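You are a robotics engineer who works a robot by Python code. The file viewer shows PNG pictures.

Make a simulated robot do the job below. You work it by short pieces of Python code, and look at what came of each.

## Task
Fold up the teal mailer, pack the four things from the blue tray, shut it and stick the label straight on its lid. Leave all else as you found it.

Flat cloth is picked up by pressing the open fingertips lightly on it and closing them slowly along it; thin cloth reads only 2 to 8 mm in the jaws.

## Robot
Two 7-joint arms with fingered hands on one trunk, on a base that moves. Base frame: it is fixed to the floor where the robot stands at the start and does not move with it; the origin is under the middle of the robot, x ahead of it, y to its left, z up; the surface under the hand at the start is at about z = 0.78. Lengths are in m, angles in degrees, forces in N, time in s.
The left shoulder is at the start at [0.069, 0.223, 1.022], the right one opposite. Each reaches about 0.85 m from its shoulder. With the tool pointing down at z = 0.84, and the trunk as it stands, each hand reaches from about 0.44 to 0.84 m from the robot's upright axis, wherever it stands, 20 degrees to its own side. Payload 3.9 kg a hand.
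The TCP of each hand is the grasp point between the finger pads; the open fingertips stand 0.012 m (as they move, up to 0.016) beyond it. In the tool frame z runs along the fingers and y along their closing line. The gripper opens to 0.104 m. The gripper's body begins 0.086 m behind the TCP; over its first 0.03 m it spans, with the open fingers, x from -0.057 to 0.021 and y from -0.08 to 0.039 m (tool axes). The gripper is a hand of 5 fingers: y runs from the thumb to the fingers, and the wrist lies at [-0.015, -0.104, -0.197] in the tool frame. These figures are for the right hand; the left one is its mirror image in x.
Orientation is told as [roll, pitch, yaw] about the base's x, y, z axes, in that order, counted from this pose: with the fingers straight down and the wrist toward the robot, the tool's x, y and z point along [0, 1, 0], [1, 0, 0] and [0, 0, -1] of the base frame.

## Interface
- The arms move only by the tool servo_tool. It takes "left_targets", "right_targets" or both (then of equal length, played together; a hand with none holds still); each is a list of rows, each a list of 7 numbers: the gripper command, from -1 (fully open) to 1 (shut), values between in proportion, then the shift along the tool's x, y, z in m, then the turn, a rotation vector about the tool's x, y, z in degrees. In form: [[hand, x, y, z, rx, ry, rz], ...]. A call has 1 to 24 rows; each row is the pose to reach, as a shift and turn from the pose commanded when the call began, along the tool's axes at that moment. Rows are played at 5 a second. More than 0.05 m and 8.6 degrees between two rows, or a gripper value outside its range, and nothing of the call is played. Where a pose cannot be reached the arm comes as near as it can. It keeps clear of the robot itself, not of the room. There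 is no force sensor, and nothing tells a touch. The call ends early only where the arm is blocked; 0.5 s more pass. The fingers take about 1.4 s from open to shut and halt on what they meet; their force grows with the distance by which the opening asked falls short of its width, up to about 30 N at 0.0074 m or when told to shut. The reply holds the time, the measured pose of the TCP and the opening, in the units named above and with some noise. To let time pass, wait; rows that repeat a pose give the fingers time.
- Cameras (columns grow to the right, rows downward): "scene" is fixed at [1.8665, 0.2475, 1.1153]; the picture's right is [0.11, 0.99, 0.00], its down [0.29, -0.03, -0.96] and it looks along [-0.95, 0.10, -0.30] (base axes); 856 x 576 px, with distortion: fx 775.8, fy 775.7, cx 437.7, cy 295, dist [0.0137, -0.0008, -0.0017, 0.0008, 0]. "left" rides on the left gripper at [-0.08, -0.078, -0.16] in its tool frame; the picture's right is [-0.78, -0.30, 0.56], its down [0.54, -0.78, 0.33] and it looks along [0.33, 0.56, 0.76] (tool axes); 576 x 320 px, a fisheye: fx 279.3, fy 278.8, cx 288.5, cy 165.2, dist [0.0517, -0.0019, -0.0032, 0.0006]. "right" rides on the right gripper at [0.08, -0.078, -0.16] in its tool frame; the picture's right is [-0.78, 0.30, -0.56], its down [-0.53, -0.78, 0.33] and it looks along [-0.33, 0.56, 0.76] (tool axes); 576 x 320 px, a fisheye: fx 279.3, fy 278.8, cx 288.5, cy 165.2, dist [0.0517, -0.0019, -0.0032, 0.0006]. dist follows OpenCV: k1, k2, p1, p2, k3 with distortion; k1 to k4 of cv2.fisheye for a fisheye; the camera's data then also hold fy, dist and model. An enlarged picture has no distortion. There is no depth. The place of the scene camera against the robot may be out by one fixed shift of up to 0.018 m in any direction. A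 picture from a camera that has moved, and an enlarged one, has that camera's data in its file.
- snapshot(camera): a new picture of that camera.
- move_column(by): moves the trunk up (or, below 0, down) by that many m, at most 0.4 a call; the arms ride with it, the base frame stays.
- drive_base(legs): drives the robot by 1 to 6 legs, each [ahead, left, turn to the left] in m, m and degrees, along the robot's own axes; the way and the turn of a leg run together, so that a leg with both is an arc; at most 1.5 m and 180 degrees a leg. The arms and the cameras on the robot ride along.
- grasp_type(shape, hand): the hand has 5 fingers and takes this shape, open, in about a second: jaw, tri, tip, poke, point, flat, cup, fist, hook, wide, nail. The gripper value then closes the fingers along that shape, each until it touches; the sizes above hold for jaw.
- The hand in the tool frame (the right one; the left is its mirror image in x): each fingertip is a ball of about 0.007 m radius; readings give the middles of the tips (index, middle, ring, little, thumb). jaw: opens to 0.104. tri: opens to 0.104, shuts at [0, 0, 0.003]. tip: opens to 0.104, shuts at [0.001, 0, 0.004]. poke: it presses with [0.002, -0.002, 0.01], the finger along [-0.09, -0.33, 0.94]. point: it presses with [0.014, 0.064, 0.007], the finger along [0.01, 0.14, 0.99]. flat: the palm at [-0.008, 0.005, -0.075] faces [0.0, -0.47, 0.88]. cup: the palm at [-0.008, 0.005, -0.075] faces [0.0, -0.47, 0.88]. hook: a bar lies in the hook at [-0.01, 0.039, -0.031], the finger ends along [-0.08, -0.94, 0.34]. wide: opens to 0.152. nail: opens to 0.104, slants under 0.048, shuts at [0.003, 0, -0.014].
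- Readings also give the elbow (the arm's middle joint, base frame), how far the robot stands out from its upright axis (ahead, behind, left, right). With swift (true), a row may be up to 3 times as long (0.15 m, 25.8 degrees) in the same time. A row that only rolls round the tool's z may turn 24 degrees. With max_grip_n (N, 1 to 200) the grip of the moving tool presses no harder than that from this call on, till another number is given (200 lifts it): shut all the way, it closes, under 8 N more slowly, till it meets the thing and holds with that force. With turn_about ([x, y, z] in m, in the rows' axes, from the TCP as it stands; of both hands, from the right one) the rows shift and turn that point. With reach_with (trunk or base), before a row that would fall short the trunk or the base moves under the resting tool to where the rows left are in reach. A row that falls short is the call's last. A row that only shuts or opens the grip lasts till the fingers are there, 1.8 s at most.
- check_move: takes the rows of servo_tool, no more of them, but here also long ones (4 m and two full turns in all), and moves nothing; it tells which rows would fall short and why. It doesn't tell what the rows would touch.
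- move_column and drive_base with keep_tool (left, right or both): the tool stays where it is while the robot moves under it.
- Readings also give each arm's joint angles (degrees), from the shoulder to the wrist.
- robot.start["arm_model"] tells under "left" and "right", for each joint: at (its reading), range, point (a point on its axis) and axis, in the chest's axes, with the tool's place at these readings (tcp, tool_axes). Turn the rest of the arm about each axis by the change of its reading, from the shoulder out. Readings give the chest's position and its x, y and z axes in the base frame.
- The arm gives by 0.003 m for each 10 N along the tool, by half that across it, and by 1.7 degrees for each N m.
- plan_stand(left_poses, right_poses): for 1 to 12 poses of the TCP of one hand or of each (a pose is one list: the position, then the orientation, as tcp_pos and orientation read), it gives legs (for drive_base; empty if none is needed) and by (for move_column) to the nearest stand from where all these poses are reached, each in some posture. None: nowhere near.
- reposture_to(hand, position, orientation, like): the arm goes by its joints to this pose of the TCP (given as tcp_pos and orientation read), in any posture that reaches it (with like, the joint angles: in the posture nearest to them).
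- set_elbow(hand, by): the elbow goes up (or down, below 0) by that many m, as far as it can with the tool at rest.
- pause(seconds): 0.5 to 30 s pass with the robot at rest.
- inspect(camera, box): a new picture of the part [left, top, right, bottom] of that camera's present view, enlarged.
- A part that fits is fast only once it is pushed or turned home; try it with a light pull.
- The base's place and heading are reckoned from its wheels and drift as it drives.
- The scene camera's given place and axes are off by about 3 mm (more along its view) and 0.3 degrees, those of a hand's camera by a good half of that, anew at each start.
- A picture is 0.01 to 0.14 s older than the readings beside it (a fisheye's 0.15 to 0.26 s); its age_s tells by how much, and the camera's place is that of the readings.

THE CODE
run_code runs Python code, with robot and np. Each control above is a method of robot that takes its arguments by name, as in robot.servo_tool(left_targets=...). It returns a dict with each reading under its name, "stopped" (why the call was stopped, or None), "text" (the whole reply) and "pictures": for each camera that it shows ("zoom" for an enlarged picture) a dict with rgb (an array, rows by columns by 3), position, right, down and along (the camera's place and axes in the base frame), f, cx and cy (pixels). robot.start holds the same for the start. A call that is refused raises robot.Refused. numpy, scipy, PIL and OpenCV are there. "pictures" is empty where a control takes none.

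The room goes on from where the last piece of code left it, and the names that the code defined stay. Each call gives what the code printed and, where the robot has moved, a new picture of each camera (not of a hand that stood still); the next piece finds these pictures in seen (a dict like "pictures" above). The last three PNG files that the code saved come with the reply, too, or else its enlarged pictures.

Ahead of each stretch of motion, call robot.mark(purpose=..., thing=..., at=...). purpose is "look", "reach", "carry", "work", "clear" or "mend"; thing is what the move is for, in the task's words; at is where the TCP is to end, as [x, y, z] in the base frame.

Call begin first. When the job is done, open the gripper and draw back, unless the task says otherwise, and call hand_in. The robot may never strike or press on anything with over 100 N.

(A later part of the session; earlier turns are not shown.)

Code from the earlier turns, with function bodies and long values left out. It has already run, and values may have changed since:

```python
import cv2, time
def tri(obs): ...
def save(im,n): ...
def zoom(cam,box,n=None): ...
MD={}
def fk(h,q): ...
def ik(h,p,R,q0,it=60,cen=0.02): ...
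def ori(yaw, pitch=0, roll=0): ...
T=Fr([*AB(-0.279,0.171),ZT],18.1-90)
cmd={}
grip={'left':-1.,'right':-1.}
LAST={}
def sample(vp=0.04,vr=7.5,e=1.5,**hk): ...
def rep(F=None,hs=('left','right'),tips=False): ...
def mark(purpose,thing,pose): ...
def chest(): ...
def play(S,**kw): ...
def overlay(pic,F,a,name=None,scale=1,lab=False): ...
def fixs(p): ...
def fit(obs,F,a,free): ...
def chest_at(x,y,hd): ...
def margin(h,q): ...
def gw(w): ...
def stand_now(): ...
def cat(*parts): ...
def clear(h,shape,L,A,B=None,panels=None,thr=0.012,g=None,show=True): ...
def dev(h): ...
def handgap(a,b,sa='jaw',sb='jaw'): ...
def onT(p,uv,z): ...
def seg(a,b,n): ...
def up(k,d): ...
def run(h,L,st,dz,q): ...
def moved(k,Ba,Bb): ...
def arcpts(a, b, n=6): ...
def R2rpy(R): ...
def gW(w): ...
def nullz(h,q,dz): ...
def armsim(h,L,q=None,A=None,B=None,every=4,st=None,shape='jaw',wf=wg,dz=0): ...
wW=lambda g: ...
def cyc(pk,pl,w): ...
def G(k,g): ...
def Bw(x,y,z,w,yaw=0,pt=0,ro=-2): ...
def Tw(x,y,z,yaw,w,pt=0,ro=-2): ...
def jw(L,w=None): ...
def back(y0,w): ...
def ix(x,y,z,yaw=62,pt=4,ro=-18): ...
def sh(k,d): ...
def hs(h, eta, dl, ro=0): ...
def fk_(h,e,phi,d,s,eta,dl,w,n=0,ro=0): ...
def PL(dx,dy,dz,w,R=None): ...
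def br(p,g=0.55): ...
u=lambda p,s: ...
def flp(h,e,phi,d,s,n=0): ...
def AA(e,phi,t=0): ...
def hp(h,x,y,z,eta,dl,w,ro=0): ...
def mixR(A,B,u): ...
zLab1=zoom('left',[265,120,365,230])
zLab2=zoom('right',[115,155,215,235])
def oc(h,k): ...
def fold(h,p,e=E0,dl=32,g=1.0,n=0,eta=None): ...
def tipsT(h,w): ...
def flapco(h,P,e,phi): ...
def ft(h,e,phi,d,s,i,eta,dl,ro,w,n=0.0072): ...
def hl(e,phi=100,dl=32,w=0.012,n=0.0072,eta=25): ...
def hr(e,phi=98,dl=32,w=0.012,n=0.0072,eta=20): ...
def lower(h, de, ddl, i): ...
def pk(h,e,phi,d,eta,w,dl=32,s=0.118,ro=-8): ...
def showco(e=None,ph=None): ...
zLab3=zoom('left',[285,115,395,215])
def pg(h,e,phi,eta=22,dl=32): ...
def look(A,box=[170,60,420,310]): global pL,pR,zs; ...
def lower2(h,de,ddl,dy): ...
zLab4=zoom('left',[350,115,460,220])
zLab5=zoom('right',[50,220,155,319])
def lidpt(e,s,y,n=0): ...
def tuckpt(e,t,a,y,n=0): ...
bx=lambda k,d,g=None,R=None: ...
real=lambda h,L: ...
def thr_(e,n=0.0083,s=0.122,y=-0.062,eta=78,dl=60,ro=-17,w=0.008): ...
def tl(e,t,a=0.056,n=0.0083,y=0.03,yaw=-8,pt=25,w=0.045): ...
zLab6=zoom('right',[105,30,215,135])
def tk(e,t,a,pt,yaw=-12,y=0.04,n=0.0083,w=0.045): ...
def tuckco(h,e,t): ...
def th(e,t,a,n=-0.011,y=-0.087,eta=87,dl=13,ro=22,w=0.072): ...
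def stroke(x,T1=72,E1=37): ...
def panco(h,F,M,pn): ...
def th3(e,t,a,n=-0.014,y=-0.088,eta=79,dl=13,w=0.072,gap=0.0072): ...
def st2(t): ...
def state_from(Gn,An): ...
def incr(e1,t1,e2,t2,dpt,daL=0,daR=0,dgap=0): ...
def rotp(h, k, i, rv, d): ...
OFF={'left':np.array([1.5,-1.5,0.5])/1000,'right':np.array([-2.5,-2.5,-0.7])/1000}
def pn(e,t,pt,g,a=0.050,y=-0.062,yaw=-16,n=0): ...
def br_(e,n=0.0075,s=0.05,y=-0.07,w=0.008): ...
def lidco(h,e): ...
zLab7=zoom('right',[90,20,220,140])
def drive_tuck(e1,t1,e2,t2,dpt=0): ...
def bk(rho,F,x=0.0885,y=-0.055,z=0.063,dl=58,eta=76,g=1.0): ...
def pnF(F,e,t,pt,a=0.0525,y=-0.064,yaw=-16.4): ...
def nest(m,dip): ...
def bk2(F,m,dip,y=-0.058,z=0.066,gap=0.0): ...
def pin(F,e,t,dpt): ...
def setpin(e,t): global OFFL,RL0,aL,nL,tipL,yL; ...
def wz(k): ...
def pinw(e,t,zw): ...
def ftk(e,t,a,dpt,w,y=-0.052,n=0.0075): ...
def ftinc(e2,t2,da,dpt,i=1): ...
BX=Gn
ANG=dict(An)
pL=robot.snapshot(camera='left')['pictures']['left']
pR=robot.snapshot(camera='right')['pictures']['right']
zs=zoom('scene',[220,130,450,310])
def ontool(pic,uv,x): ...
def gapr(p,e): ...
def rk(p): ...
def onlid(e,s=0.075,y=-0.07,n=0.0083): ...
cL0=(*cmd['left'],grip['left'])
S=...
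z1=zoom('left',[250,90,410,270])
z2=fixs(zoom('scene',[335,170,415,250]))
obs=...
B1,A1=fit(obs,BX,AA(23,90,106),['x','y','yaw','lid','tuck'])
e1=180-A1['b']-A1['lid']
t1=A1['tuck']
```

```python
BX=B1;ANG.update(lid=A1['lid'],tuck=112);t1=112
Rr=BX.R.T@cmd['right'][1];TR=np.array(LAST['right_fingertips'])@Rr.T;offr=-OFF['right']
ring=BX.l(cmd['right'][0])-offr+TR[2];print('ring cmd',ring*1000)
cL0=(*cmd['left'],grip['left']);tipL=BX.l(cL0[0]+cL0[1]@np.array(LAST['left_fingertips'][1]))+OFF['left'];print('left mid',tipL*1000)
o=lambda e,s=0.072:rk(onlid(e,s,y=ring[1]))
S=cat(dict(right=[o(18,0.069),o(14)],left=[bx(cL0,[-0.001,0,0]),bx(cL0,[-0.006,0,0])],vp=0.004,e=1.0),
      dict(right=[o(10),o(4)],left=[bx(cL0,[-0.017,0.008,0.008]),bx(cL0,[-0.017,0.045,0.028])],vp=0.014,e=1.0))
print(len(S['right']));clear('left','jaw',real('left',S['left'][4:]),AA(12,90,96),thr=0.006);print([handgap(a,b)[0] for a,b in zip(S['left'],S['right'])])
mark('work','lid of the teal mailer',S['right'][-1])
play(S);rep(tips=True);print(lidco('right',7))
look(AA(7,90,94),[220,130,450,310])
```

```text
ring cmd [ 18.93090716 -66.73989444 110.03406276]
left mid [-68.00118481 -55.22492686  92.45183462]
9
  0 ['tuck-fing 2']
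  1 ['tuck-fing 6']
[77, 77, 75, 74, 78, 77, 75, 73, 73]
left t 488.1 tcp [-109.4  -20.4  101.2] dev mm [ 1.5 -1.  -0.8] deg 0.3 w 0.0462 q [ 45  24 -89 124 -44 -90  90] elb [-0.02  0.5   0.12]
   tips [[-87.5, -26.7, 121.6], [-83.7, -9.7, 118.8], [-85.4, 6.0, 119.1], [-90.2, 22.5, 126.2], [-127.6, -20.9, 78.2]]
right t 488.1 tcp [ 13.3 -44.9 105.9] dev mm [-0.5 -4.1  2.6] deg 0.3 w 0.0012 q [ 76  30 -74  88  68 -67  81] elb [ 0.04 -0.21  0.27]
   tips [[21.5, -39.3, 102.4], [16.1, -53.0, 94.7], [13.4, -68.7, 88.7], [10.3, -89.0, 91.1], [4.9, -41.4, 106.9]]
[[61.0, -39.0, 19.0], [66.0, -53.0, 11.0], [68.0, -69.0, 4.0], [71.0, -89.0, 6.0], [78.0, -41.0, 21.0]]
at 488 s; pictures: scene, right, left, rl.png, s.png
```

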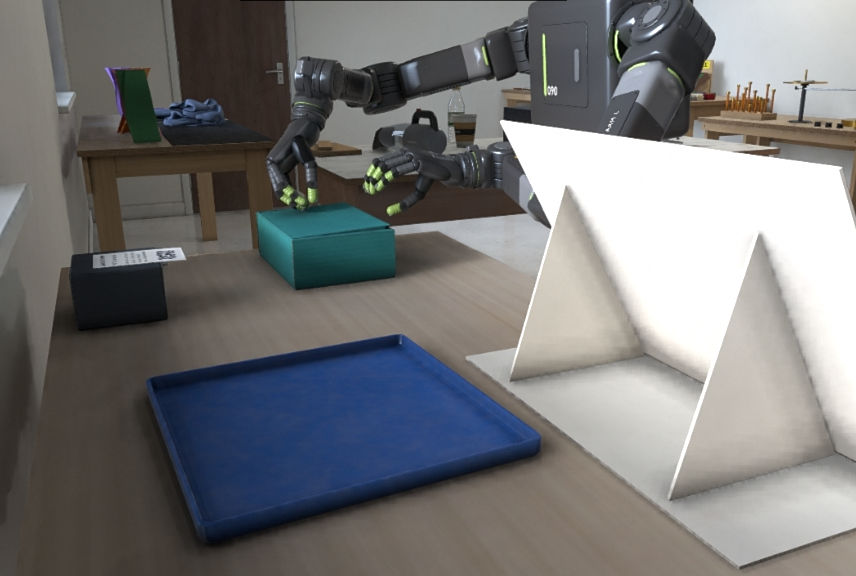

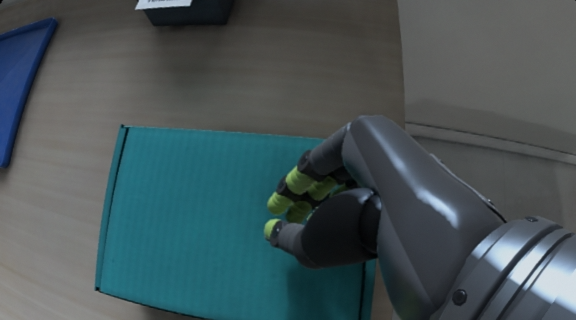

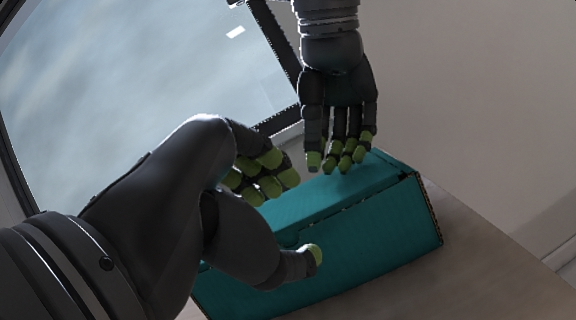

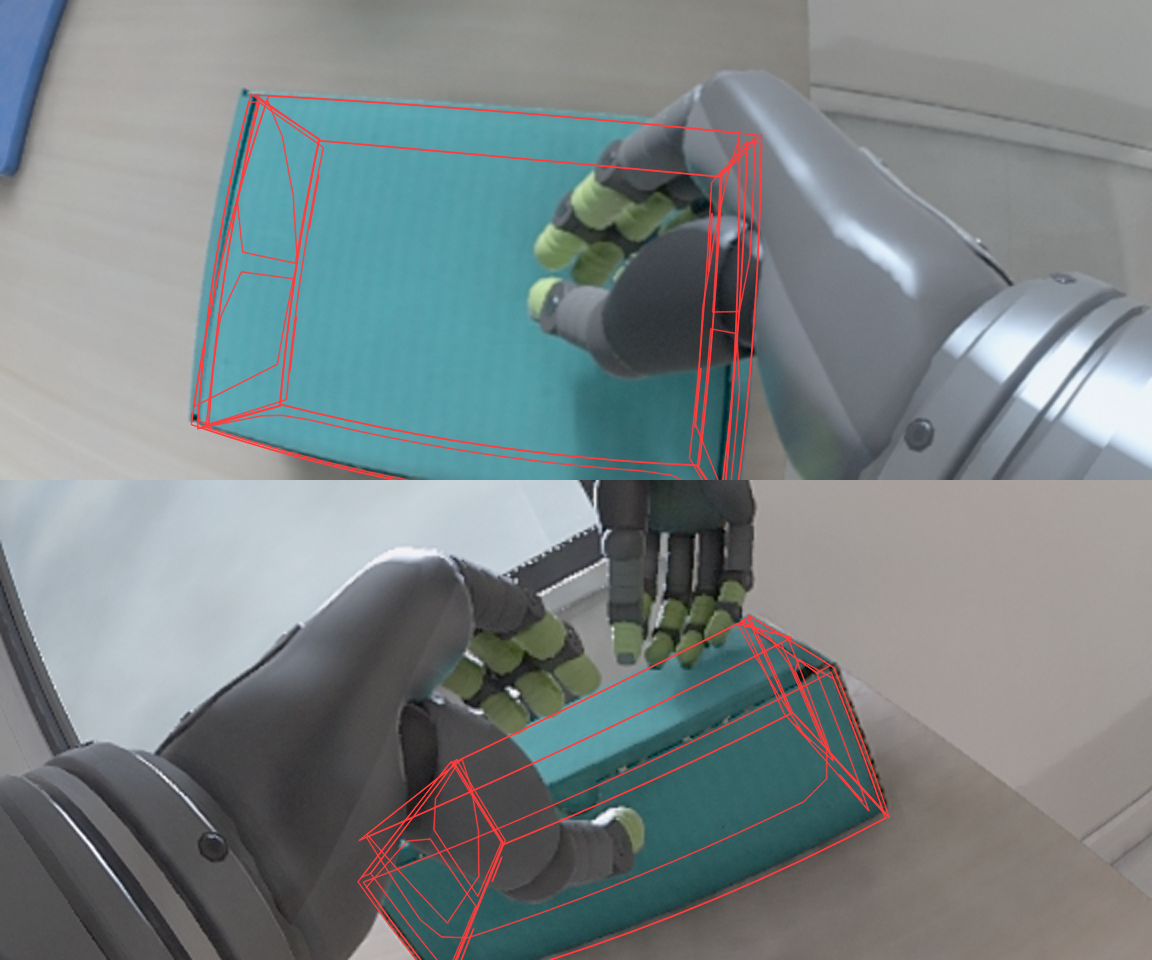

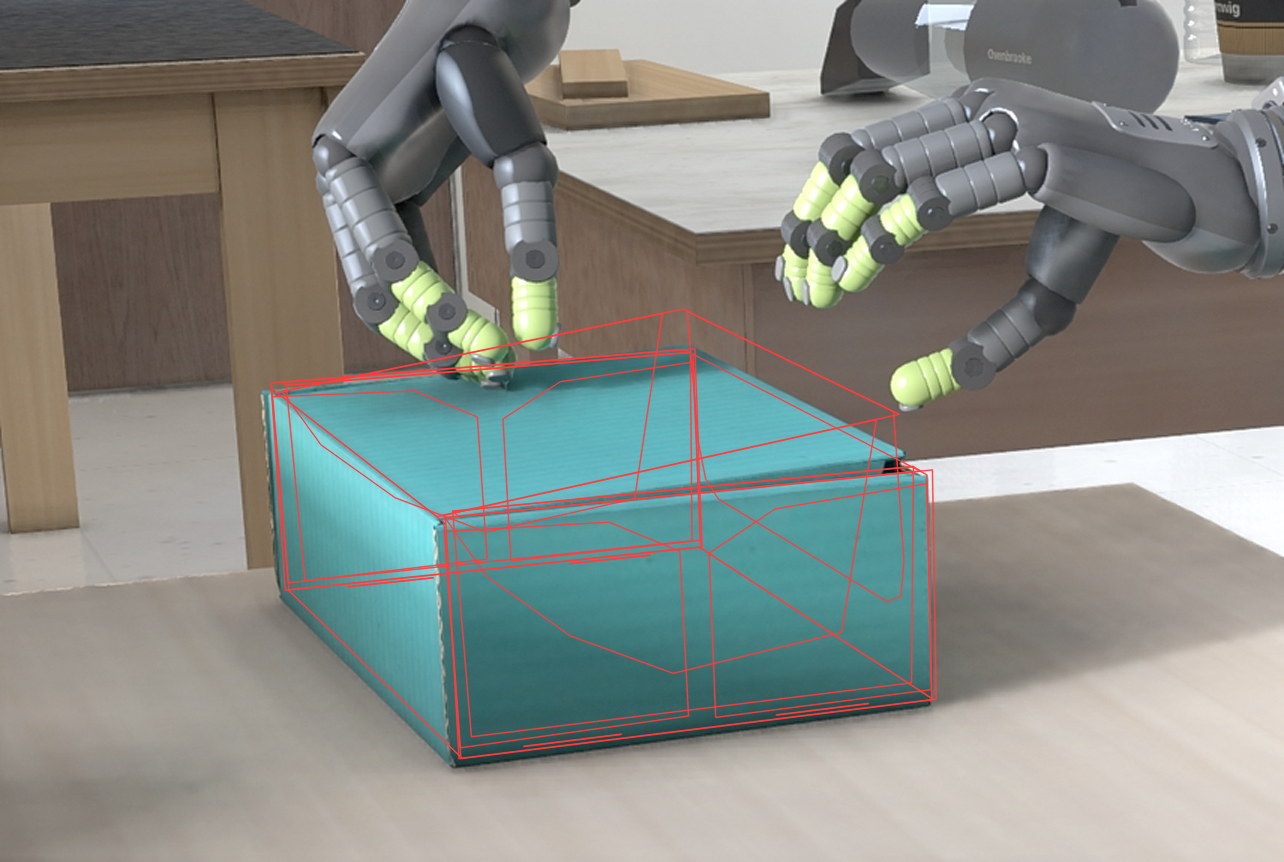

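```python
zS=fixs(zoom('scene',[60,225,200,335]));save(cv2.resize(zS['rgb'],None,fx=1.5,fy=1.5,interpolation=cv2.INTER_CUBIC),'zs.png')
ims=[globals()['zLab%d'%i]['rgb'] for i in range(1,8)];print([i.shape for i in ims])
save(np.vstack([np.hstack([i[:576,:576] for i in ims[:3]]),np.hstack([i[:576,:576] for i in ims[3:6]])]),'labs.png')
save(ims[6],'lab7.png')
for i in range(1,8): print(i,T.l(globals()['zLab%d'%i]['position']).round(3))
```

```text
[(576, 576, 3), (576, 576, 3), (576, 576, 3), (576, 576, 3), (576, 576, 3), (576, 576, 3), (576, 576, 3)]
1 [0.29  0.416 0.348]
2 [ 0.349 -0.101  0.349]
3 [0.262 0.319 0.355]
4 [0.179 0.241 0.279]
5 [0.189 0.091 0.279]
6 [0.279 0.156 0.362]
7 [0.377 0.154 0.328]
at 488 s; pictures: zs.png, labs.png, lab7.png
```

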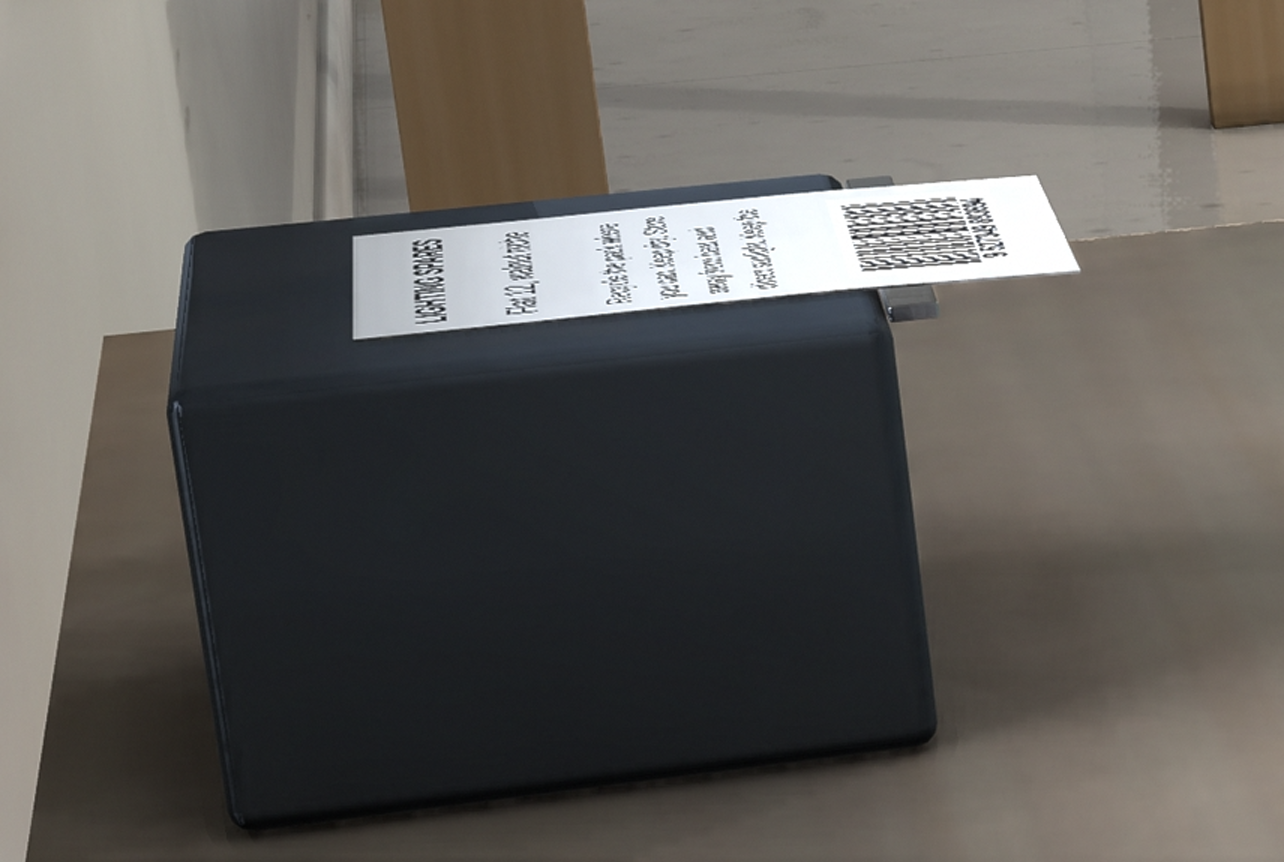

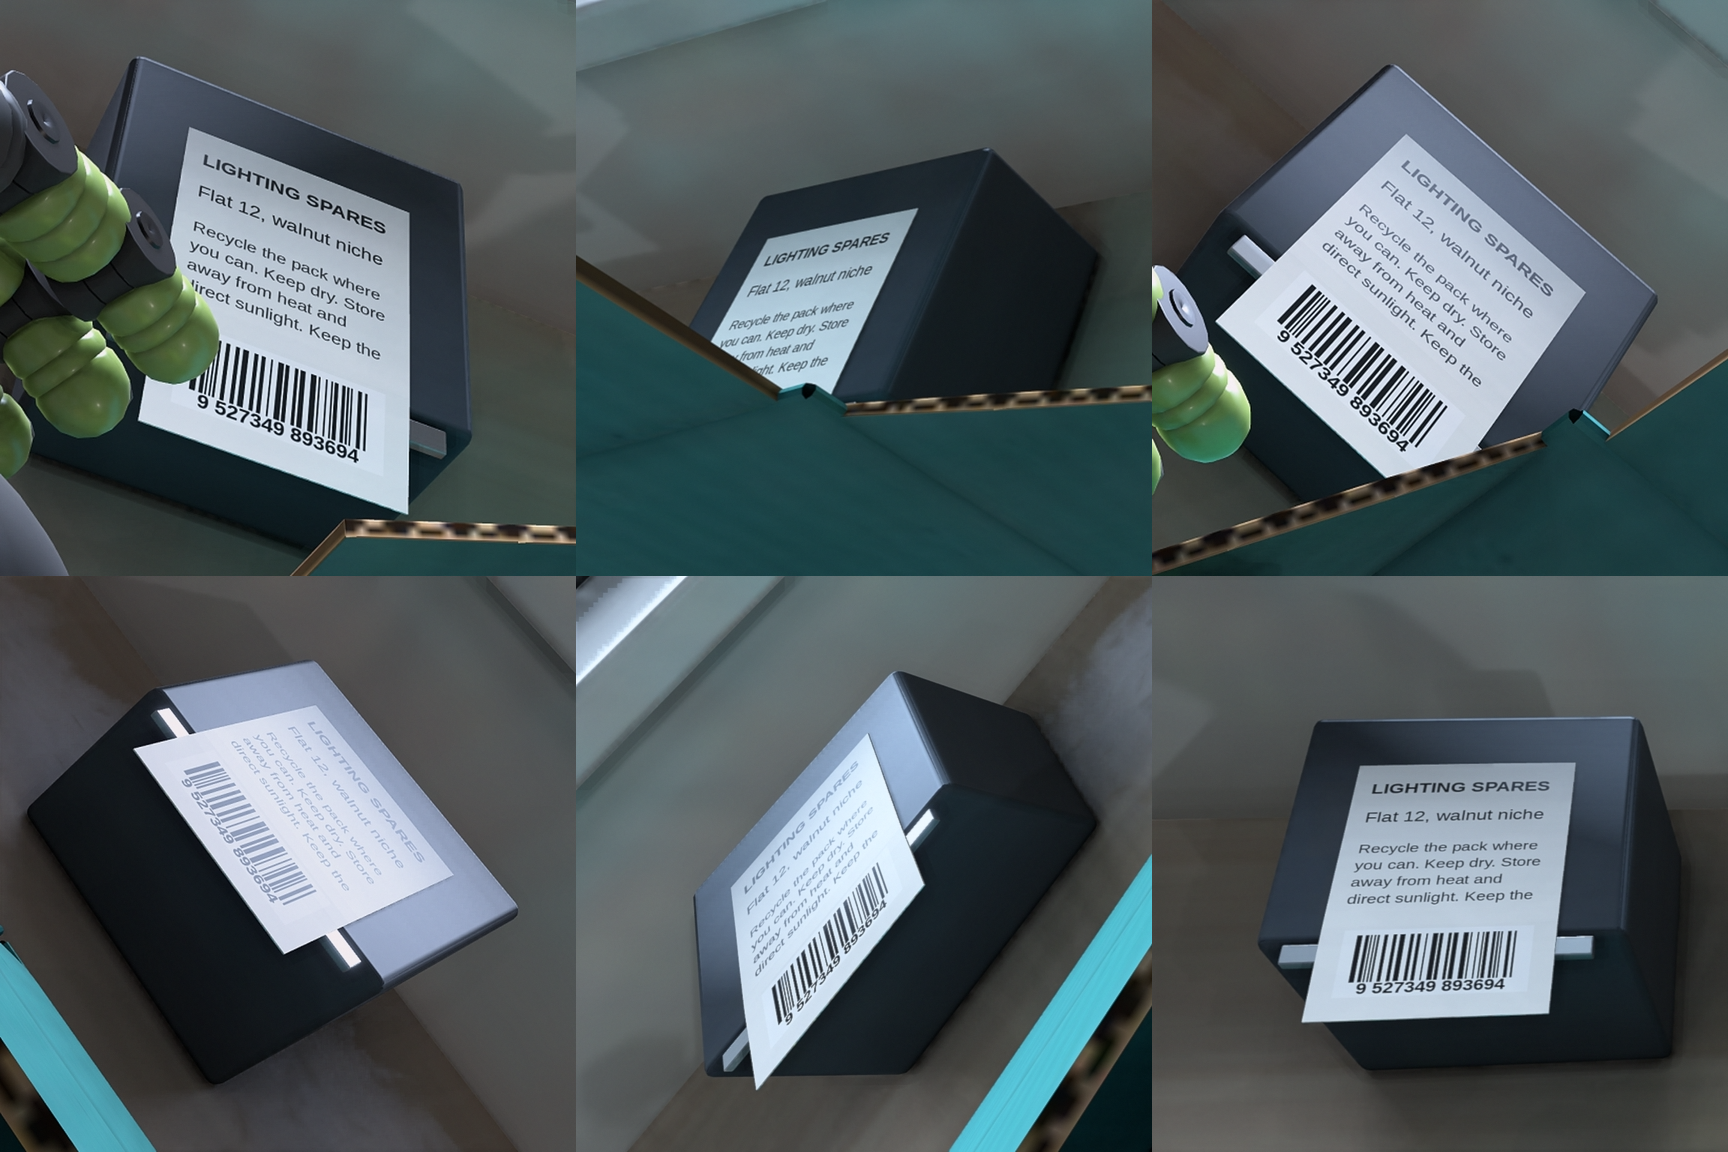

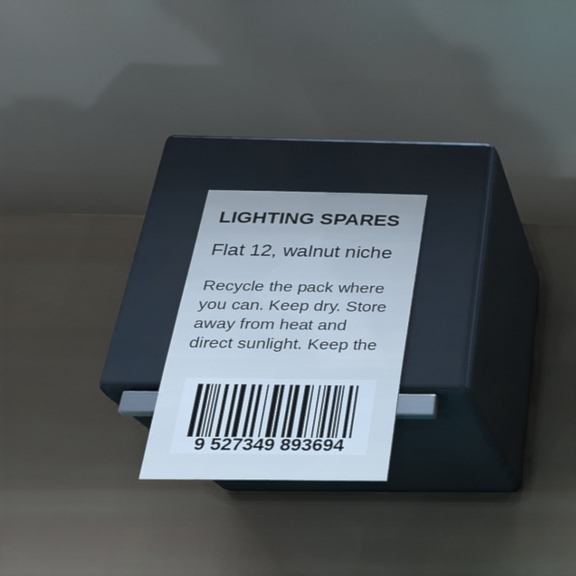

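```python
LO={ # far-left, far-right, near-right, near-left
 'z1':(zLab1,[(188,127),(409,213),(408,514),(138,421)]),
 'z2':(zLab2,[(191,239),(343,208),None,None]),
 'z3':(zLab3,[(254,134),(433,291),None,(63,320)]),
 'z4':(zLab4,[(315,129),(453,299),(283,378),(133,172)]),
 'z5':(zLab5,[None,(292,157),(349,308),(180,514)]),
 'z6':(zLab6,[(207,189),(423,187),(398,438),(150,446)]),
 'z7':(zLab7,[(207,190),(427,195),(387,481),(138,479)])}
LO['z5'][1][0]=(154,306)
LC=[]
for j in range(4):
    X,res=tri([(p_,c[j]) for p_,c in LO.values() if c[j] is not None]);LC.append(T.l(X));print(j,(T.l(X)*1000).round(1),res)
LC=np.array(LC);print([round(np.linalg.norm(LC[i]-LC[(i+1)%4])*1000,1) for i in range(4)])
for c in [(353,338),(352,236),(1036,175),(1081,271)]: print('scene',(onT(zS,u(c,1.5),LC[:,2].mean())*1000).round(1))
for nm,ob in (('bar right front top',[(zLab7,(437,414)),(zLab6,(441,377)),(zLab4,(349,393)),(zLab1,(444,452))]),('bar right back top',[(zLab7,(436,394)),(zLab6,(440,361)),(zLab4,(360,386)),(zLab1,(445,432))]),('bar left front top',[(zLab7,(118,411)),(zLab6,(127,385)),(zLab4,(156,136)),(zLab3,(77,246))]),
   ('body right front top',[(zLab7,(471,389)),(zLab6,(474,354)),(zLab4,(384,409)),(zLab5,(374,210))]),('body right back top',[(zLab7,(496,145)),(zLab6,(488,141)),(zLab4,(518,333)),(zLab5,(322,95)),(zLab1,(461,184))])):
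    X,res=tri(ob);print(nm,(T.l(X)*1000).round(1),res)
```

```text
0 [620.3 346.3  75.3] [0.001, 0.001, 0.001, 0.0013, 0.0015, 0.0033, 0.0012]
1 [621.9 270.7  74.3] [0.0015, 0.001, 0.0013, 0.001, 0.0007, 0.0031, 0.0007]
2 [506.5 269.4  74.5] [0.0023, 0.0009, 0.0009, 0.0028, 0.0006]
3 [505.1 344.9  75.7] [0.0015, 0.0016, 0.0013, 0.0013, 0.0029, 0.0007]
[np.float64(75.6), np.float64(115.4), np.float64(75.5), np.float64(115.2)]
scene [621.  348.6  74.9]
scene [621.  275.7  74.9]
scene [508.  275.7  74.9]
scene [508.  350.   74.9]
bar right front top [531.9 257.9  73.8] [0.0008, 0.0028, 0.001, 0.002]
bar right back top [538.2 258.3  74.8] [0.0011, 0.003, 0.0012, 0.0019]
bar left front top [528.8 356.4  76.1] [0.0009, 0.0022, 0.002, 0.0012]
body right front top [541.9 248.5  72.2] [0.0015, 0.0017, 0.0016, 0.0012]
body right back top [648.7 250.3  71.8] [0.0009, 0.0019, 0.0002, 0.0013, 0.0018]
at 488 s; pictures: none, as the robot has not moved
```

```python
obs=[(zs,u((453,766),1.5),'sl',0),(zs,u((931,704),1.5),'sl',3),(zs,u((927,477),1.5),'sl',2),(zs,u((281,596),1.5),'sr',3),(zs,u((263,393),1.5),'sr',2),(zs,u((903,456),1.5),'lid',2),
(pR,u((245,91+160),2),'sl',1),(pR,u((192,423+160),2),'sl',2),(pL,u((888,817-480+160),2),'sr',0),(pL,u((834,663-480+160),2),'sr',1)]
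B1,A1=fit(obs,BX,AA(2,90,92),['x','y','yaw','lid']);BX=B1;print('e',180-A1['b']-A1['lid'])
ANG.update(lid=180-ANG['b'],tuck=92)
LBF=T.sub(0.5058,0.3075,0.85)   # near edge middle of the label
def pick(x=0.0145,y=0.006,z=0.075,yaw=-30,p=61,w=0.03): return oc('left',(*LBF.pose(np.array([x,y,z]),ori(yaw,p),np.array([0,0,0.0035])),gw(w)))
for yaw,p_ in ((-30,61),(-25,61),(-35,63)):
    k=pick(yaw=yaw,p=p_);print(yaw,p_);clear('left','jaw',real('left',[k]),ANG,thr=0.03)
    S=sample(left=[up(k,0.06),k]);q=armsim('left',S['left'],every=100)
    kb=(BX.w([-0.041,-0.014,0.098]),BX.R@ori(yaw,p_),1.0);S=sample(left=[kb]);armsim('left',S['left'],every=100)
def rp(x,y,z,yaw=50,p=10,ro=0,w=0.0): return oc('right',(*BX.pose(np.array([x,y,z]),ori(yaw,p,ro),tipsT('right',w)[1]),gw(w)))
for yaw,p_ in ((50,10),(35,10),(60,20),(20,15)):
    k=rp(0.05,-0.02,0.085,yaw,p_);S=sample(right=[k]);print(yaw,p_,handgap((BX.w([-0.041,-0.014,0.098]),BX.R@ori(-30,61),1.0),k));armsim('right',S['right'],every=100)
```

```text
fit {'x': 2.4, 'y': 1.8, 'yaw': 0.3, 'lid': 0.1} -> {'lid': 89.0} T [0.2775 0.1733] 2.4 res [ 0.7 -1.6  0.6 -1.2  0.6 -2.  -1.  -1.5  0.3 -3.1 -1.1  0.1  1.1 -0.4
  1.2  0.7 -1.8 -0.5 -2.2  1.7]
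e 1.938898673099743
-30 61
  0 ['b-cam 28', 'ebl-cam 21', 'lid-cam 27', 'dl-cam 27', 'sl-cam 18', 'rl-cam 18', 'il-cam 24']
   0 [ 46  27 -86 124 -42 -85  91] m20 elb [-0.02  0.51  0.13] wr [-0.03  0.21  0.15] sign122 box180
   17 [ 71  30 -96  51 -88 -33 170] m2 elb [0.04 0.53 0.23] wr [0.3  0.43 0.1 ] sign92 box96
 => left rows 18 margin 2 err 0.036 sign 83 box 47 table 54 jump 31
   0 [ 45  26 -88 124 -45 -85  91] m20 elb [-0.03  0.51  0.13] wr [-0.04  0.21  0.14] sign124 box185
   4 [ 51  37 -88 111 -59 -54 108] m32 elb [-0.03  0.56  0.17] wr [0.05 0.27 0.1 ] sign105 box104
 => left rows 5 margin 20 err 0.000 sign 105 box 104 table 57 jump 9
-25 61
  0 ['b-cam 17', 'ebl-cam 5', 'lid-cam 11', 'dl-cam 11', 'sl-cam 1', 'rl-cam 1', 'il-cam 7']
   0 [ 46  27 -86 123 -42 -85  91] m20 elb [-0.02  0.51  0.13] wr [-0.03  0.21  0.15] sign122 box180
   17 [ 70  27 -96  48 -86 -34 170] m2 elb [0.05 0.51 0.23] wr [0.3  0.42 0.09] sign102 box86
 => left rows 18 margin 2 err 0.025 sign 95 box 46 table 46 jump 23
   0 [ 46  27 -88 123 -45 -85  91] m20 elb [-0.03  0.51  0.13] wr [-0.04  0.21  0.14] sign124 box183
   3 [ 50  34 -89 112 -57 -61 104] m32 elb [-0.02  0.55  0.16] wr [0.04 0.26 0.1 ] sign107 box115
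 => left rows 4 margin 20 err 0.000 sign 107 box 115 table 57 jump 9
-35 63
   0 [ 46  27 -87 124 -42 -85  91] m20 elb [-0.02  0.51  0.13] wr [-0.03  0.21  0.15] sign121 box180
   17 [  73   33 -100   53  -86  -36  170] m2 elb [0.04 0.54 0.25] wr [0.29 0.46 0.1 ] sign78 box122
 => left rows 18 margin 2 err 0.061 sign 75 box 47 table 56 jump 30
   0 [ 45  27 -89 124 -45 -84  92] m20 elb [-0.03  0.51  0.13] wr [-0.04  0.21  0.14] sign123 box185
   4 [ 51  39 -89 109 -66 -48 116] m34 elb [-0.03  0.57  0.17] wr [0.06 0.29 0.09] sign106 box91
 => left rows 5 margin 20 err 0.000 sign 106 box 91 table 49 jump 10
50 10 (39, 'fing', 'thumb')
   0 [ 76  29 -74  87  67 -66  78] m49 elb [ 0.04 -0.21  0.27] wr [0.23 0.03 0.29] sign507 box170
   11 [ 77  26 -79  83  72 -44   2] m49 elb [ 0.05 -0.19  0.26] wr [0.24 0.04 0.26] sign478 box141
 => right rows 12 margin 49 err 0.000 sign 478 box 141 table 214 jump 8
35 10 (30, 'fing', 'thumb')
   0 [ 77  28 -75  88  66 -66  79] m48 elb [ 0.05 -0.21  0.27] wr [0.23 0.03 0.29] sign505 box170
   9 [ 79  25 -84  89  52 -47  34] m48 elb [ 0.05 -0.19  0.27] wr [0.22 0.07 0.26] sign462 box140
 => right rows 10 margin 48 err 0.000 sign 460 box 140 table 216 jump 5
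60 20 (45, 'fing', 'thumb')
   0 [ 76  29 -74  88  67 -65  79] m49 elb [ 0.04 -0.21  0.27] wr [0.23 0.03 0.29] sign508 box170
   12 [ 70  29 -73  81  90 -37 -25] m49 elb [ 0.03 -0.21  0.24] wr [0.25 0.   0.24] sign484 box121
 => right rows 13 margin 49 err 0.000 sign 484 box 121 table 188 jump 12
20 15 (17, 'fing', 'thumb')
   0 [ 77  28 -75  88  65 -66  80] m48 elb [ 0.05 -0.2   0.27] wr [0.23 0.03 0.29] sign503 box170
   8 [ 78  24 -87  94  31 -56  62] m47 elb [ 0.06 -0.18  0.27] wr [0.18 0.09 0.25] sign430 box130
 => right rows 9 margin 47 err 0.000 sign 430 box 130 table 205 jump 4
at 488 s; pictures: none, as the robot has not moved
```

```python
print(stand_now())
```

```text
(np.float64(-0.2616197742504691), np.float64(0.1651324735923007), np.float64(-1.2473878299786492))
at 488 s; pictures: none, as the robot has not moved
```

```python
def selfm(h,k,q0,dz=0,st=None,step=4,n=60):
    Cc,Rc=chest_at(*(st or stand_now()));Cc=Cc+[0,0,dz];P0=Rc.T@(k[0]-Cc);Q0=Rc.T@k[1]
    g=MD[h]['rng'].copy();MD[h]['rng']=g+[-400,400]
    try:
        q,e,a,pts=ik(h,P0,Q0,q0,it=80,cen=0);out=[]
        if e>0.002: return []
        for sg in (1,-1):
            qq=q.copy();nprev=None;L=[]
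            for i in range(n):
                P,Q,pts,axs=fk(h,qq);L.append((qq.copy(),T.l(Cc+pts@Rc.T)))
                J=np.vstack([np.cross(axs,P-pts).T,0.3*axs.T]);nn=np.linalg.svd(J)[2][-1]
                nn=nn*(np.sign(nn@nprev) if nprev is not None else sg*np.sign(nn[2]));nprev=nn
                qq=ik(h,P0,Q0,qq+nn*step,it=12,cen=0)[0]
            out=L[::-1]+out if sg==1 else out+L[1:]
    finally: MD[h]['rng']=g
    return out
q0=np.array([71,30,-96,51,-88,-33,170.])
for yaw,p_,dz in ((-30,61,0),(-30,55,0),(-30,61,-0.1),(-30,61,-0.2),(-40,60,-0.1)):
    print('---',yaw,p_,dz)
    for q,W in selfm('left',pick(yaw=yaw,p=p_),q0,dz,step=12,n=9)[::2]: print(q.round(0).astype(int),'m%d'%margin('left',q),W[3].round(2),W[5].round(3))
```

```text
--- -30 61 0
[  59   15  -47   27 -177  -34  223] m-50 [0.04 0.45 0.18] [0.328 0.438 0.08 ]
[  62   17  -62   27 -159  -35  217] m-44 [0.05 0.46 0.19] [0.328 0.438 0.08 ]
[  65   18  -76   27 -141  -36  212] m-39 [0.05 0.46 0.2 ] [0.328 0.438 0.08 ]
[  68   19  -92   27 -123  -39  208] m-35 [0.06 0.47 0.22] [0.328 0.438 0.08 ]
[  72   18 -108   27 -106  -42  206] m-33 [0.06 0.46 0.23] [0.328 0.438 0.08 ]
[  75   16 -125   27  -90  -46  205] m-32 [0.07 0.46 0.24] [0.328 0.438 0.08 ]
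[  78   14 -142   27  -74  -50  206] m-33 [0.08 0.45 0.25] [0.328 0.438 0.08 ]
[  80   11 -159   27  -59  -54  208] m-35 [0.08 0.43 0.26] [0.328 0.438 0.08 ]
[  81    7 -177   27  -43  -57  211] m-38 [0.08 0.42 0.26] [0.328 0.438 0.08 ]
--- -30 55 0
[  60   19  -54   34 -177  -25  229] m-56 [0.04 0.47 0.19] [0.33  0.438 0.104]
[  63   21  -66   34 -159  -25  221] m-48 [0.05 0.48 0.2 ] [0.33  0.438 0.104]
[  67   22  -79   34 -140  -27  213] m-41 [0.05 0.48 0.22] [0.33  0.438 0.104]
[  71   22  -94   34 -123  -30  208] m-35 [0.06 0.49 0.23] [0.33  0.438 0.104]
[  75   21 -109   34 -106  -34  204] m-32 [0.07 0.48 0.25] [0.33  0.438 0.104]
[  80   19 -126   34  -90  -39  203] m-31 [0.07 0.47 0.26] [0.33  0.438 0.104]
[  83   16 -143   34  -75  -44  204] m-32 [0.08 0.46 0.28] [0.33  0.438 0.104]
[  86   12 -160   34  -60  -49  207] m-34 [0.09 0.44 0.29] [0.33  0.438 0.104]
[  87    7 -178   34  -46  -54  211] m-39 [0.09 0.42 0.29] [0.33  0.438 0.104]
--- -30 61 -0.1
[  63   27  -55   51 -169  -16  227] m-54 [0.04 0.51 0.11] [0.328 0.438 0.08 ]
[  66   29  -63   51 -151  -17  215] m-42 [0.04 0.52 0.12] [0.328 0.438 0.08 ]
[  70   30  -74   51 -133  -20  204] m-32 [0.04 0.53 0.14] [0.328 0.438 0.08 ]
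[  76   31  -87   51 -116  -24  197] m-24 [0.05 0.53 0.16] [0.328 0.438 0.08 ]
[  82   30 -102   51 -100  -30  193] m-20 [0.06 0.53 0.19] [0.328 0.438 0.08 ]
[  89   28 -119   51  -86  -36  192] m-20 [0.07 0.52 0.22] [0.328 0.438 0.08 ]
[  94   24 -136   51  -73  -44  194] m-22 [0.08 0.5  0.24] [0.328 0.438 0.08 ]
[  99   18 -154   51  -61  -51  198] m-26 [0.09 0.47 0.26] [0.328 0.438 0.08 ]
[ 101   11 -171   51  -48  -57  204] m-31 [0.09 0.44 0.27] [0.328 0.438 0.08 ]
--- -30 61 -0.2
[  74   33  -64   61 -166   -6  235] m-63 [0.04 0.54 0.07] [0.328 0.438 0.08 ]
[  76   34  -68   61 -148   -7  220] m-47 [0.05 0.55 0.07] [0.328 0.438 0.08 ]
[  79   35  -74   61 -130   -9  206] m-33 [0.05 0.55 0.09] [0.328 0.438 0.08 ]
[  83   35  -83   61 -112  -12  195] m-22 [0.05 0.55 0.1 ] [0.328 0.438 0.08 ]
[ 90  35 -97  61 -97 -18 189] m-16 [0.05 0.55 0.13] [0.328 0.438 0.08 ]
[  98   33 -114   61  -84  -26  189] m-16 [0.06 0.54 0.17] [0.328 0.438 0.08 ]
[ 106   29 -132   61  -74  -34  192] m-19 [0.06 0.53 0.2 ] [0.328 0.438 0.08 ]
[ 112   23 -149   61  -63  -42  197] m-24 [0.07 0.5  0.23] [0.328 0.438 0.08 ]
[ 115   15 -166   61  -53  -50  204] m-31 [0.08 0.46 0.25] [0.328 0.438 0.08 ]
--- -40 60 -0.1
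[  69   24  -58   36 -186  -33  246] m-73 [0.05 0.5  0.13] [0.353 0.47  0.084]
[  72   26  -72   36 -168  -34  239] m-66 [0.06 0.5  0.15] [0.353 0.47  0.084]
[  77   26  -86   36 -150  -35  232] m-59 [0.06 0.51 0.16] [0.353 0.47  0.084]
[  81   26 -100   36 -133  -38  226] m-54 [0.07 0.51 0.18] [0.353 0.47  0.084]
[  85   25 -116   36 -116  -42  222] m-49 [0.07 0.5  0.2 ] [0.353 0.47  0.084]
[  90   22 -132   36 -100  -46  220] m-47 [0.08 0.49 0.22] [0.353 0.47  0.084]
[  93   18 -149   36  -85  -52  219] m-47 [0.09 0.47 0.23] [0.353 0.47  0.084]
[  95   14 -166   36  -69  -57  221] m-48 [0.09 0.45 0.24] [0.353 0.47  0.084]
[  95    9 -183   36  -54  -62  224] m-52 [0.1  0.43 0.24] [0.353 0.47  0.084]
at 488 s; pictures: none, as the robot has not moved
```

```python
RL=cmd['left'][1];tm=np.array(LAST['left_fingertips'][1])
def lp(x,y,z): return oc('left',(BX.w([x,y,z])-RL@tm,RL,grip['left']))
cR0=(*cmd['right'],grip['right'])
kw=rp(0.05,-0.115,0.125,35,10,0,0.003)
S=cat(dict(left=[lp(-0.068,-0.008,0.108),lp(-0.061,-0.008,0.092)],vp=0.014,e=1.0),
      dict(left=[lp(-0.061,-0.008,0.0805)],right=[bx(cR0,[0.002,-0.003,0.012])],vp=0.005,e=1.0))
S2=None
clear('left','jaw',real('left',S['left']),AA(2,90,92),thr=0.006);print([handgap(a,b)[0] for a,b in zip(S['left'],S['right'])])
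mark('work','lid of the teal mailer',S['left'][-1])
play(S);rep(tips=True)
look(AA(0,90,92),[220,150,450,310])
```

```text
3 ['lid-fing 3']
  4 ['lid-fing -1', 'tuck-fing 5']
  5 ['lid-fing -6', 'tuck-fing 1']
  6 ['lid-fing -8', 'tuck-fing -1']
[68, 62, 58, 58, 61, 65, 68]
left t 490.1 tcp [-87.6 -18.4  64.1] dev mm [ 0.7 -1.5  1.8] deg 0.3 w 0.0462 q [ 45  26 -90 117 -45 -84  97] elb [-0.03  0.51  0.12]
   tips [[-65.8, -24.8, 84.6], [-62.4, -9.6, 83.7], [-62.9, 9.2, 82.5], [-68.3, 24.3, 89.3], [-105.8, -18.8, 41.1]]
right t 490.1 tcp [ 12.7 -49.2 115.5] dev mm [-0.5 -3.5  0.2] deg 0.3 w 0.0012 q [ 77  30 -73  88  69 -68  81] elb [ 0.04 -0.21  0.27]
   tips [[20.9, -43.6, 112.0], [15.3, -57.4, 104.3], [10.5, -73.8, 99.1], [9.2, -93.3, 100.8], [4.3, -45.6, 116.5]]
at 490 s; pictures: scene, right, left, rl.png, s.png
```

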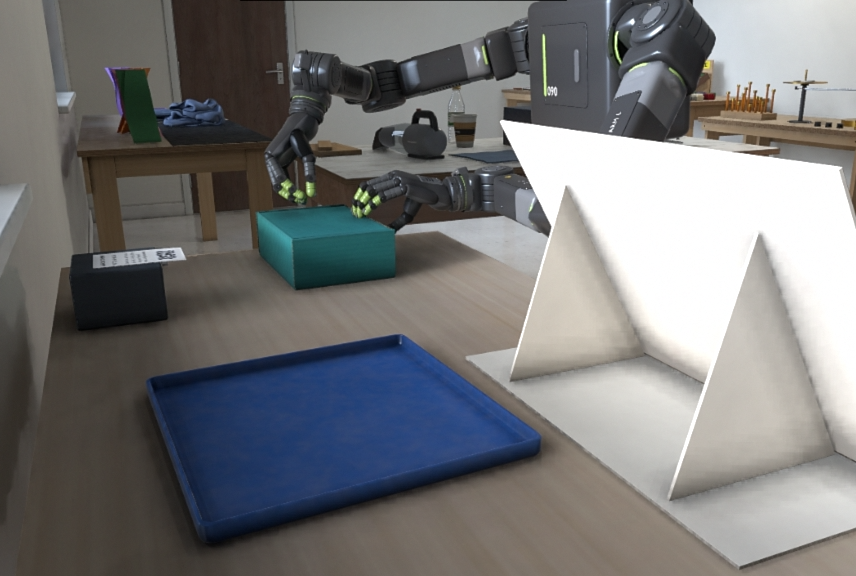

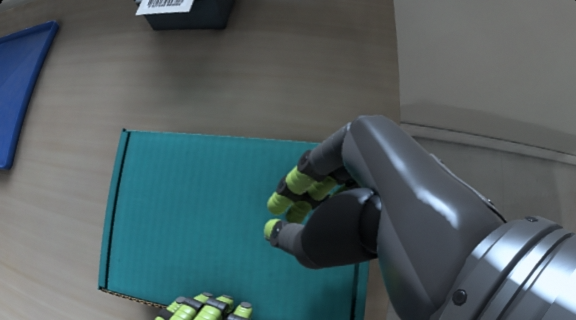

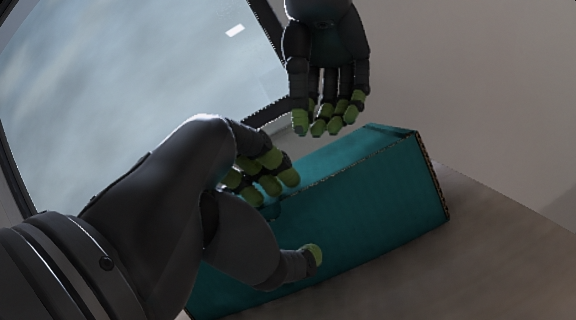

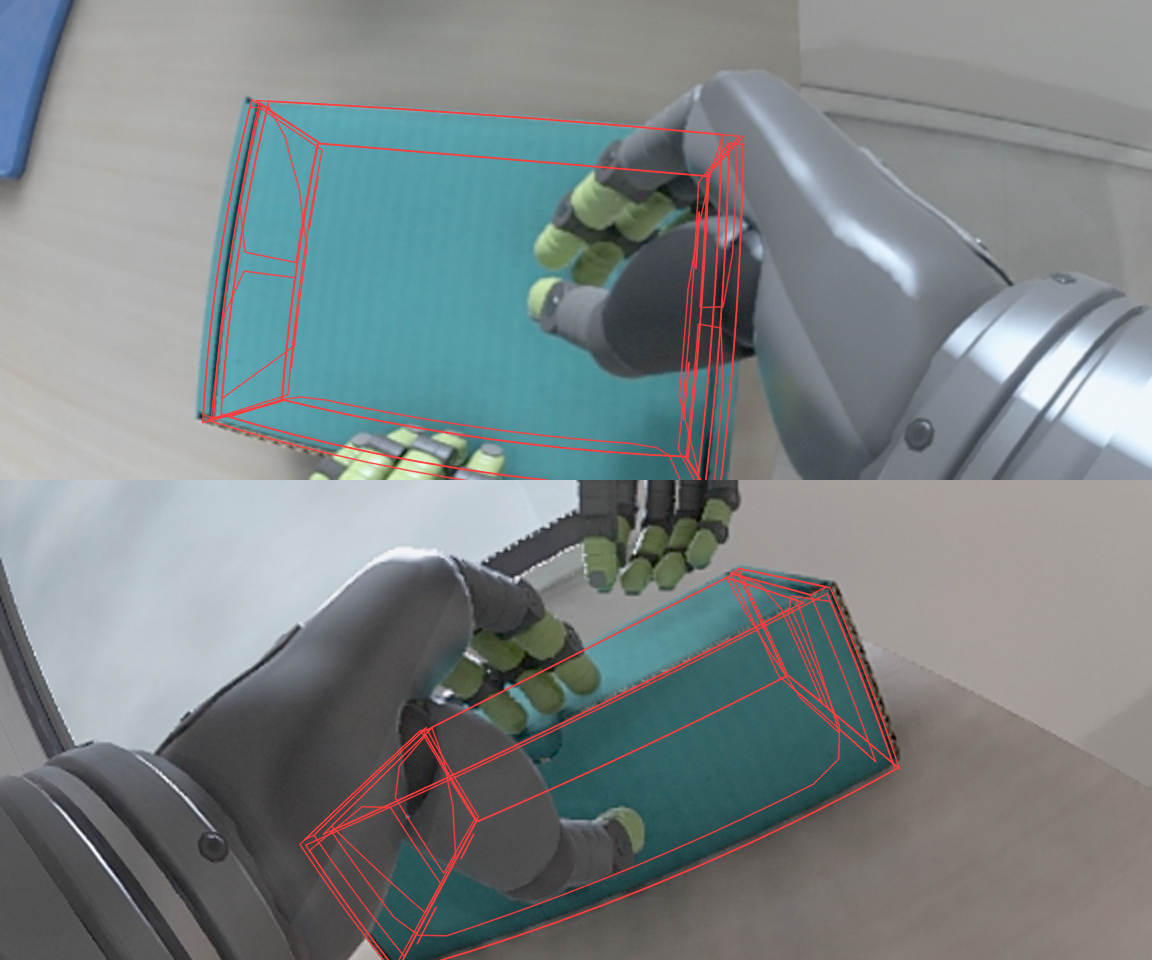

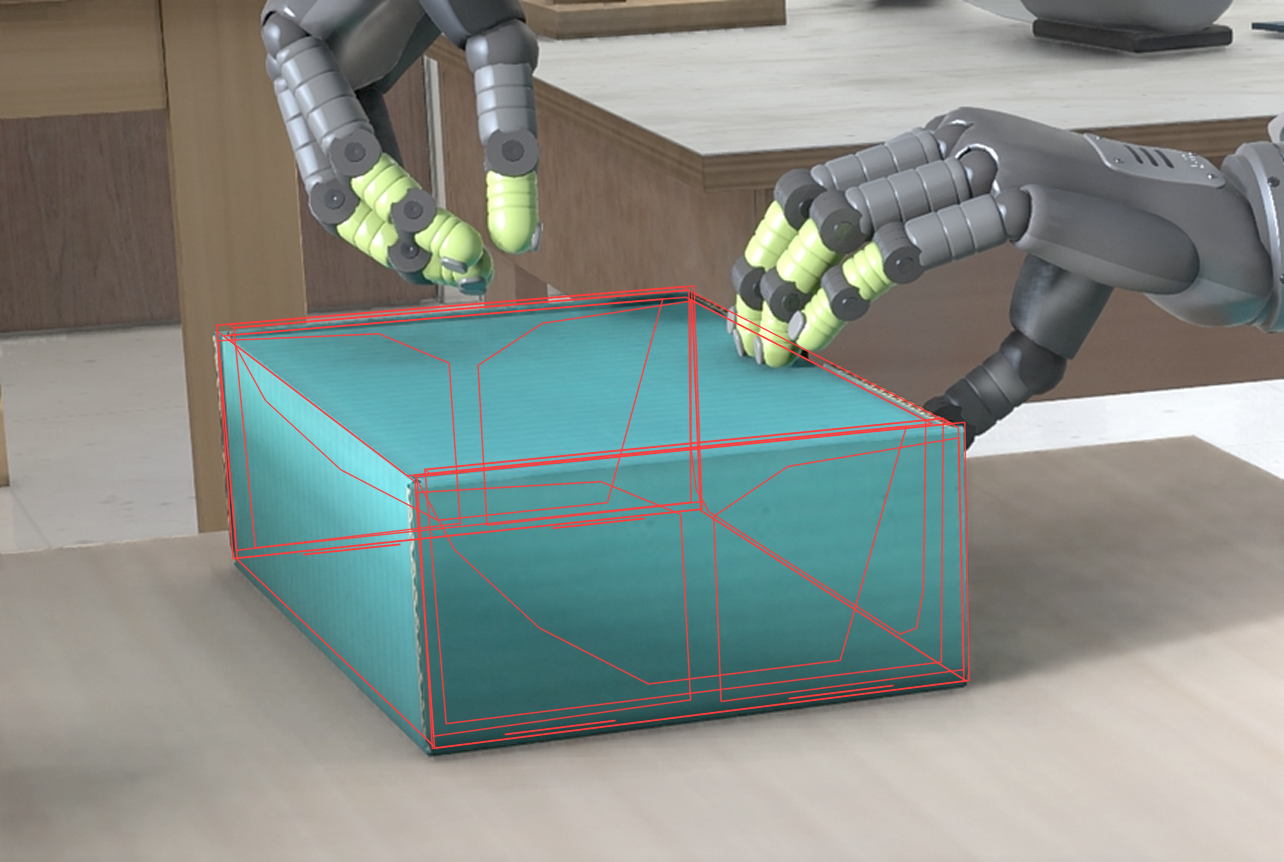

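```python
Cc,Rc=chest()
def IKw(h,k,q0,cen=0.02): return ik(h,Rc.T@(k[0]-Cc),Rc.T@k[1],q0,it=80,cen=cen)
def FKw(h,q): P,Q,pts,_=fk(h,q);return (Cc+Rc@P,Rc@Q),T.l(Cc+pts@Rc.T)
cL0=(*cmd['left'],grip['left']);qA=np.array(LAST['left_joint angles'])
kB=bx(cL0,[0.004,0.012,0.075]);qB=IKw('left',kB,qA,0)[0];print(qB.round(0))
kP=pick(yaw=-30,p=60,w=0.035);kC=sh(kP,[-0.04,0.028,0.04])
for q,W in selfm('left',kC,np.array([59,15,-47,27,3,34,43.]),0,step=10,n=9)[::1]: print(q.round(0).astype(int),'m%d'%margin('left',q),W[3].round(2),W[5].round(3))
```

```text
[ 50.  28. -84. 127. -36. -87.  88.]
[ 44  19 -16  58 -57  25  84] m33 [-0.01  0.48  0.12] [0.288 0.466 0.124]
[ 44  21 -21  58 -49  23  80] m33 [-0.01  0.49  0.13] [0.288 0.466 0.124]
[ 45  23 -25  58 -42  22  76] m33 [-0.01  0.5   0.13] [0.288 0.466 0.124]
[ 46  24 -29  58 -34  20  72] m33 [-0.01  0.51  0.14] [0.288 0.466 0.124]
[ 47  26 -33  58 -26  19  67] m33 [-0.01  0.51  0.14] [0.288 0.466 0.124]
[ 48  27 -36  58 -19  19  62] m33 [-0.01  0.52  0.15] [0.288 0.466 0.124]
[ 49  28 -40  58 -11  18  57] m33 [-0.01  0.52  0.15] [0.288 0.466 0.124]
[ 50  29 -43  58  -3  18  52] m33 [-0.01  0.53  0.16] [0.288 0.466 0.124]
[ 52  31 -47  58   4  18  47] m33 [-0.    0.53  0.17] [0.288 0.466 0.124]
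[ 53  32 -50  58  12  18  42] m33 [-0.    0.54  0.17] [0.288 0.466 0.124]
[ 54  32 -54  58  20  19  37] m33 [-0.    0.54  0.18] [0.289 0.466 0.124]
[ 56  33 -58  58  27  20  32] m33 [0.   0.55 0.18] [0.289 0.466 0.124]
[ 58  34 -62  58  35  20  27] m33 [0.   0.55 0.19] [0.289 0.466 0.124]
[ 60  35 -67  58  42  22  23] m33 [0.01 0.55 0.2 ] [0.289 0.466 0.124]
[ 62  36 -72  58  49  23  19] m33 [0.01 0.56 0.21] [0.289 0.466 0.124]
[ 64  36 -77  58  56  25  16] m33 [0.02 0.56 0.22] [0.289 0.466 0.124]
[ 67  37 -83  58  63  27  13] m33 [0.02 0.56 0.23] [0.289 0.466 0.124]
at 490 s; pictures: none, as the robot has not moved
```

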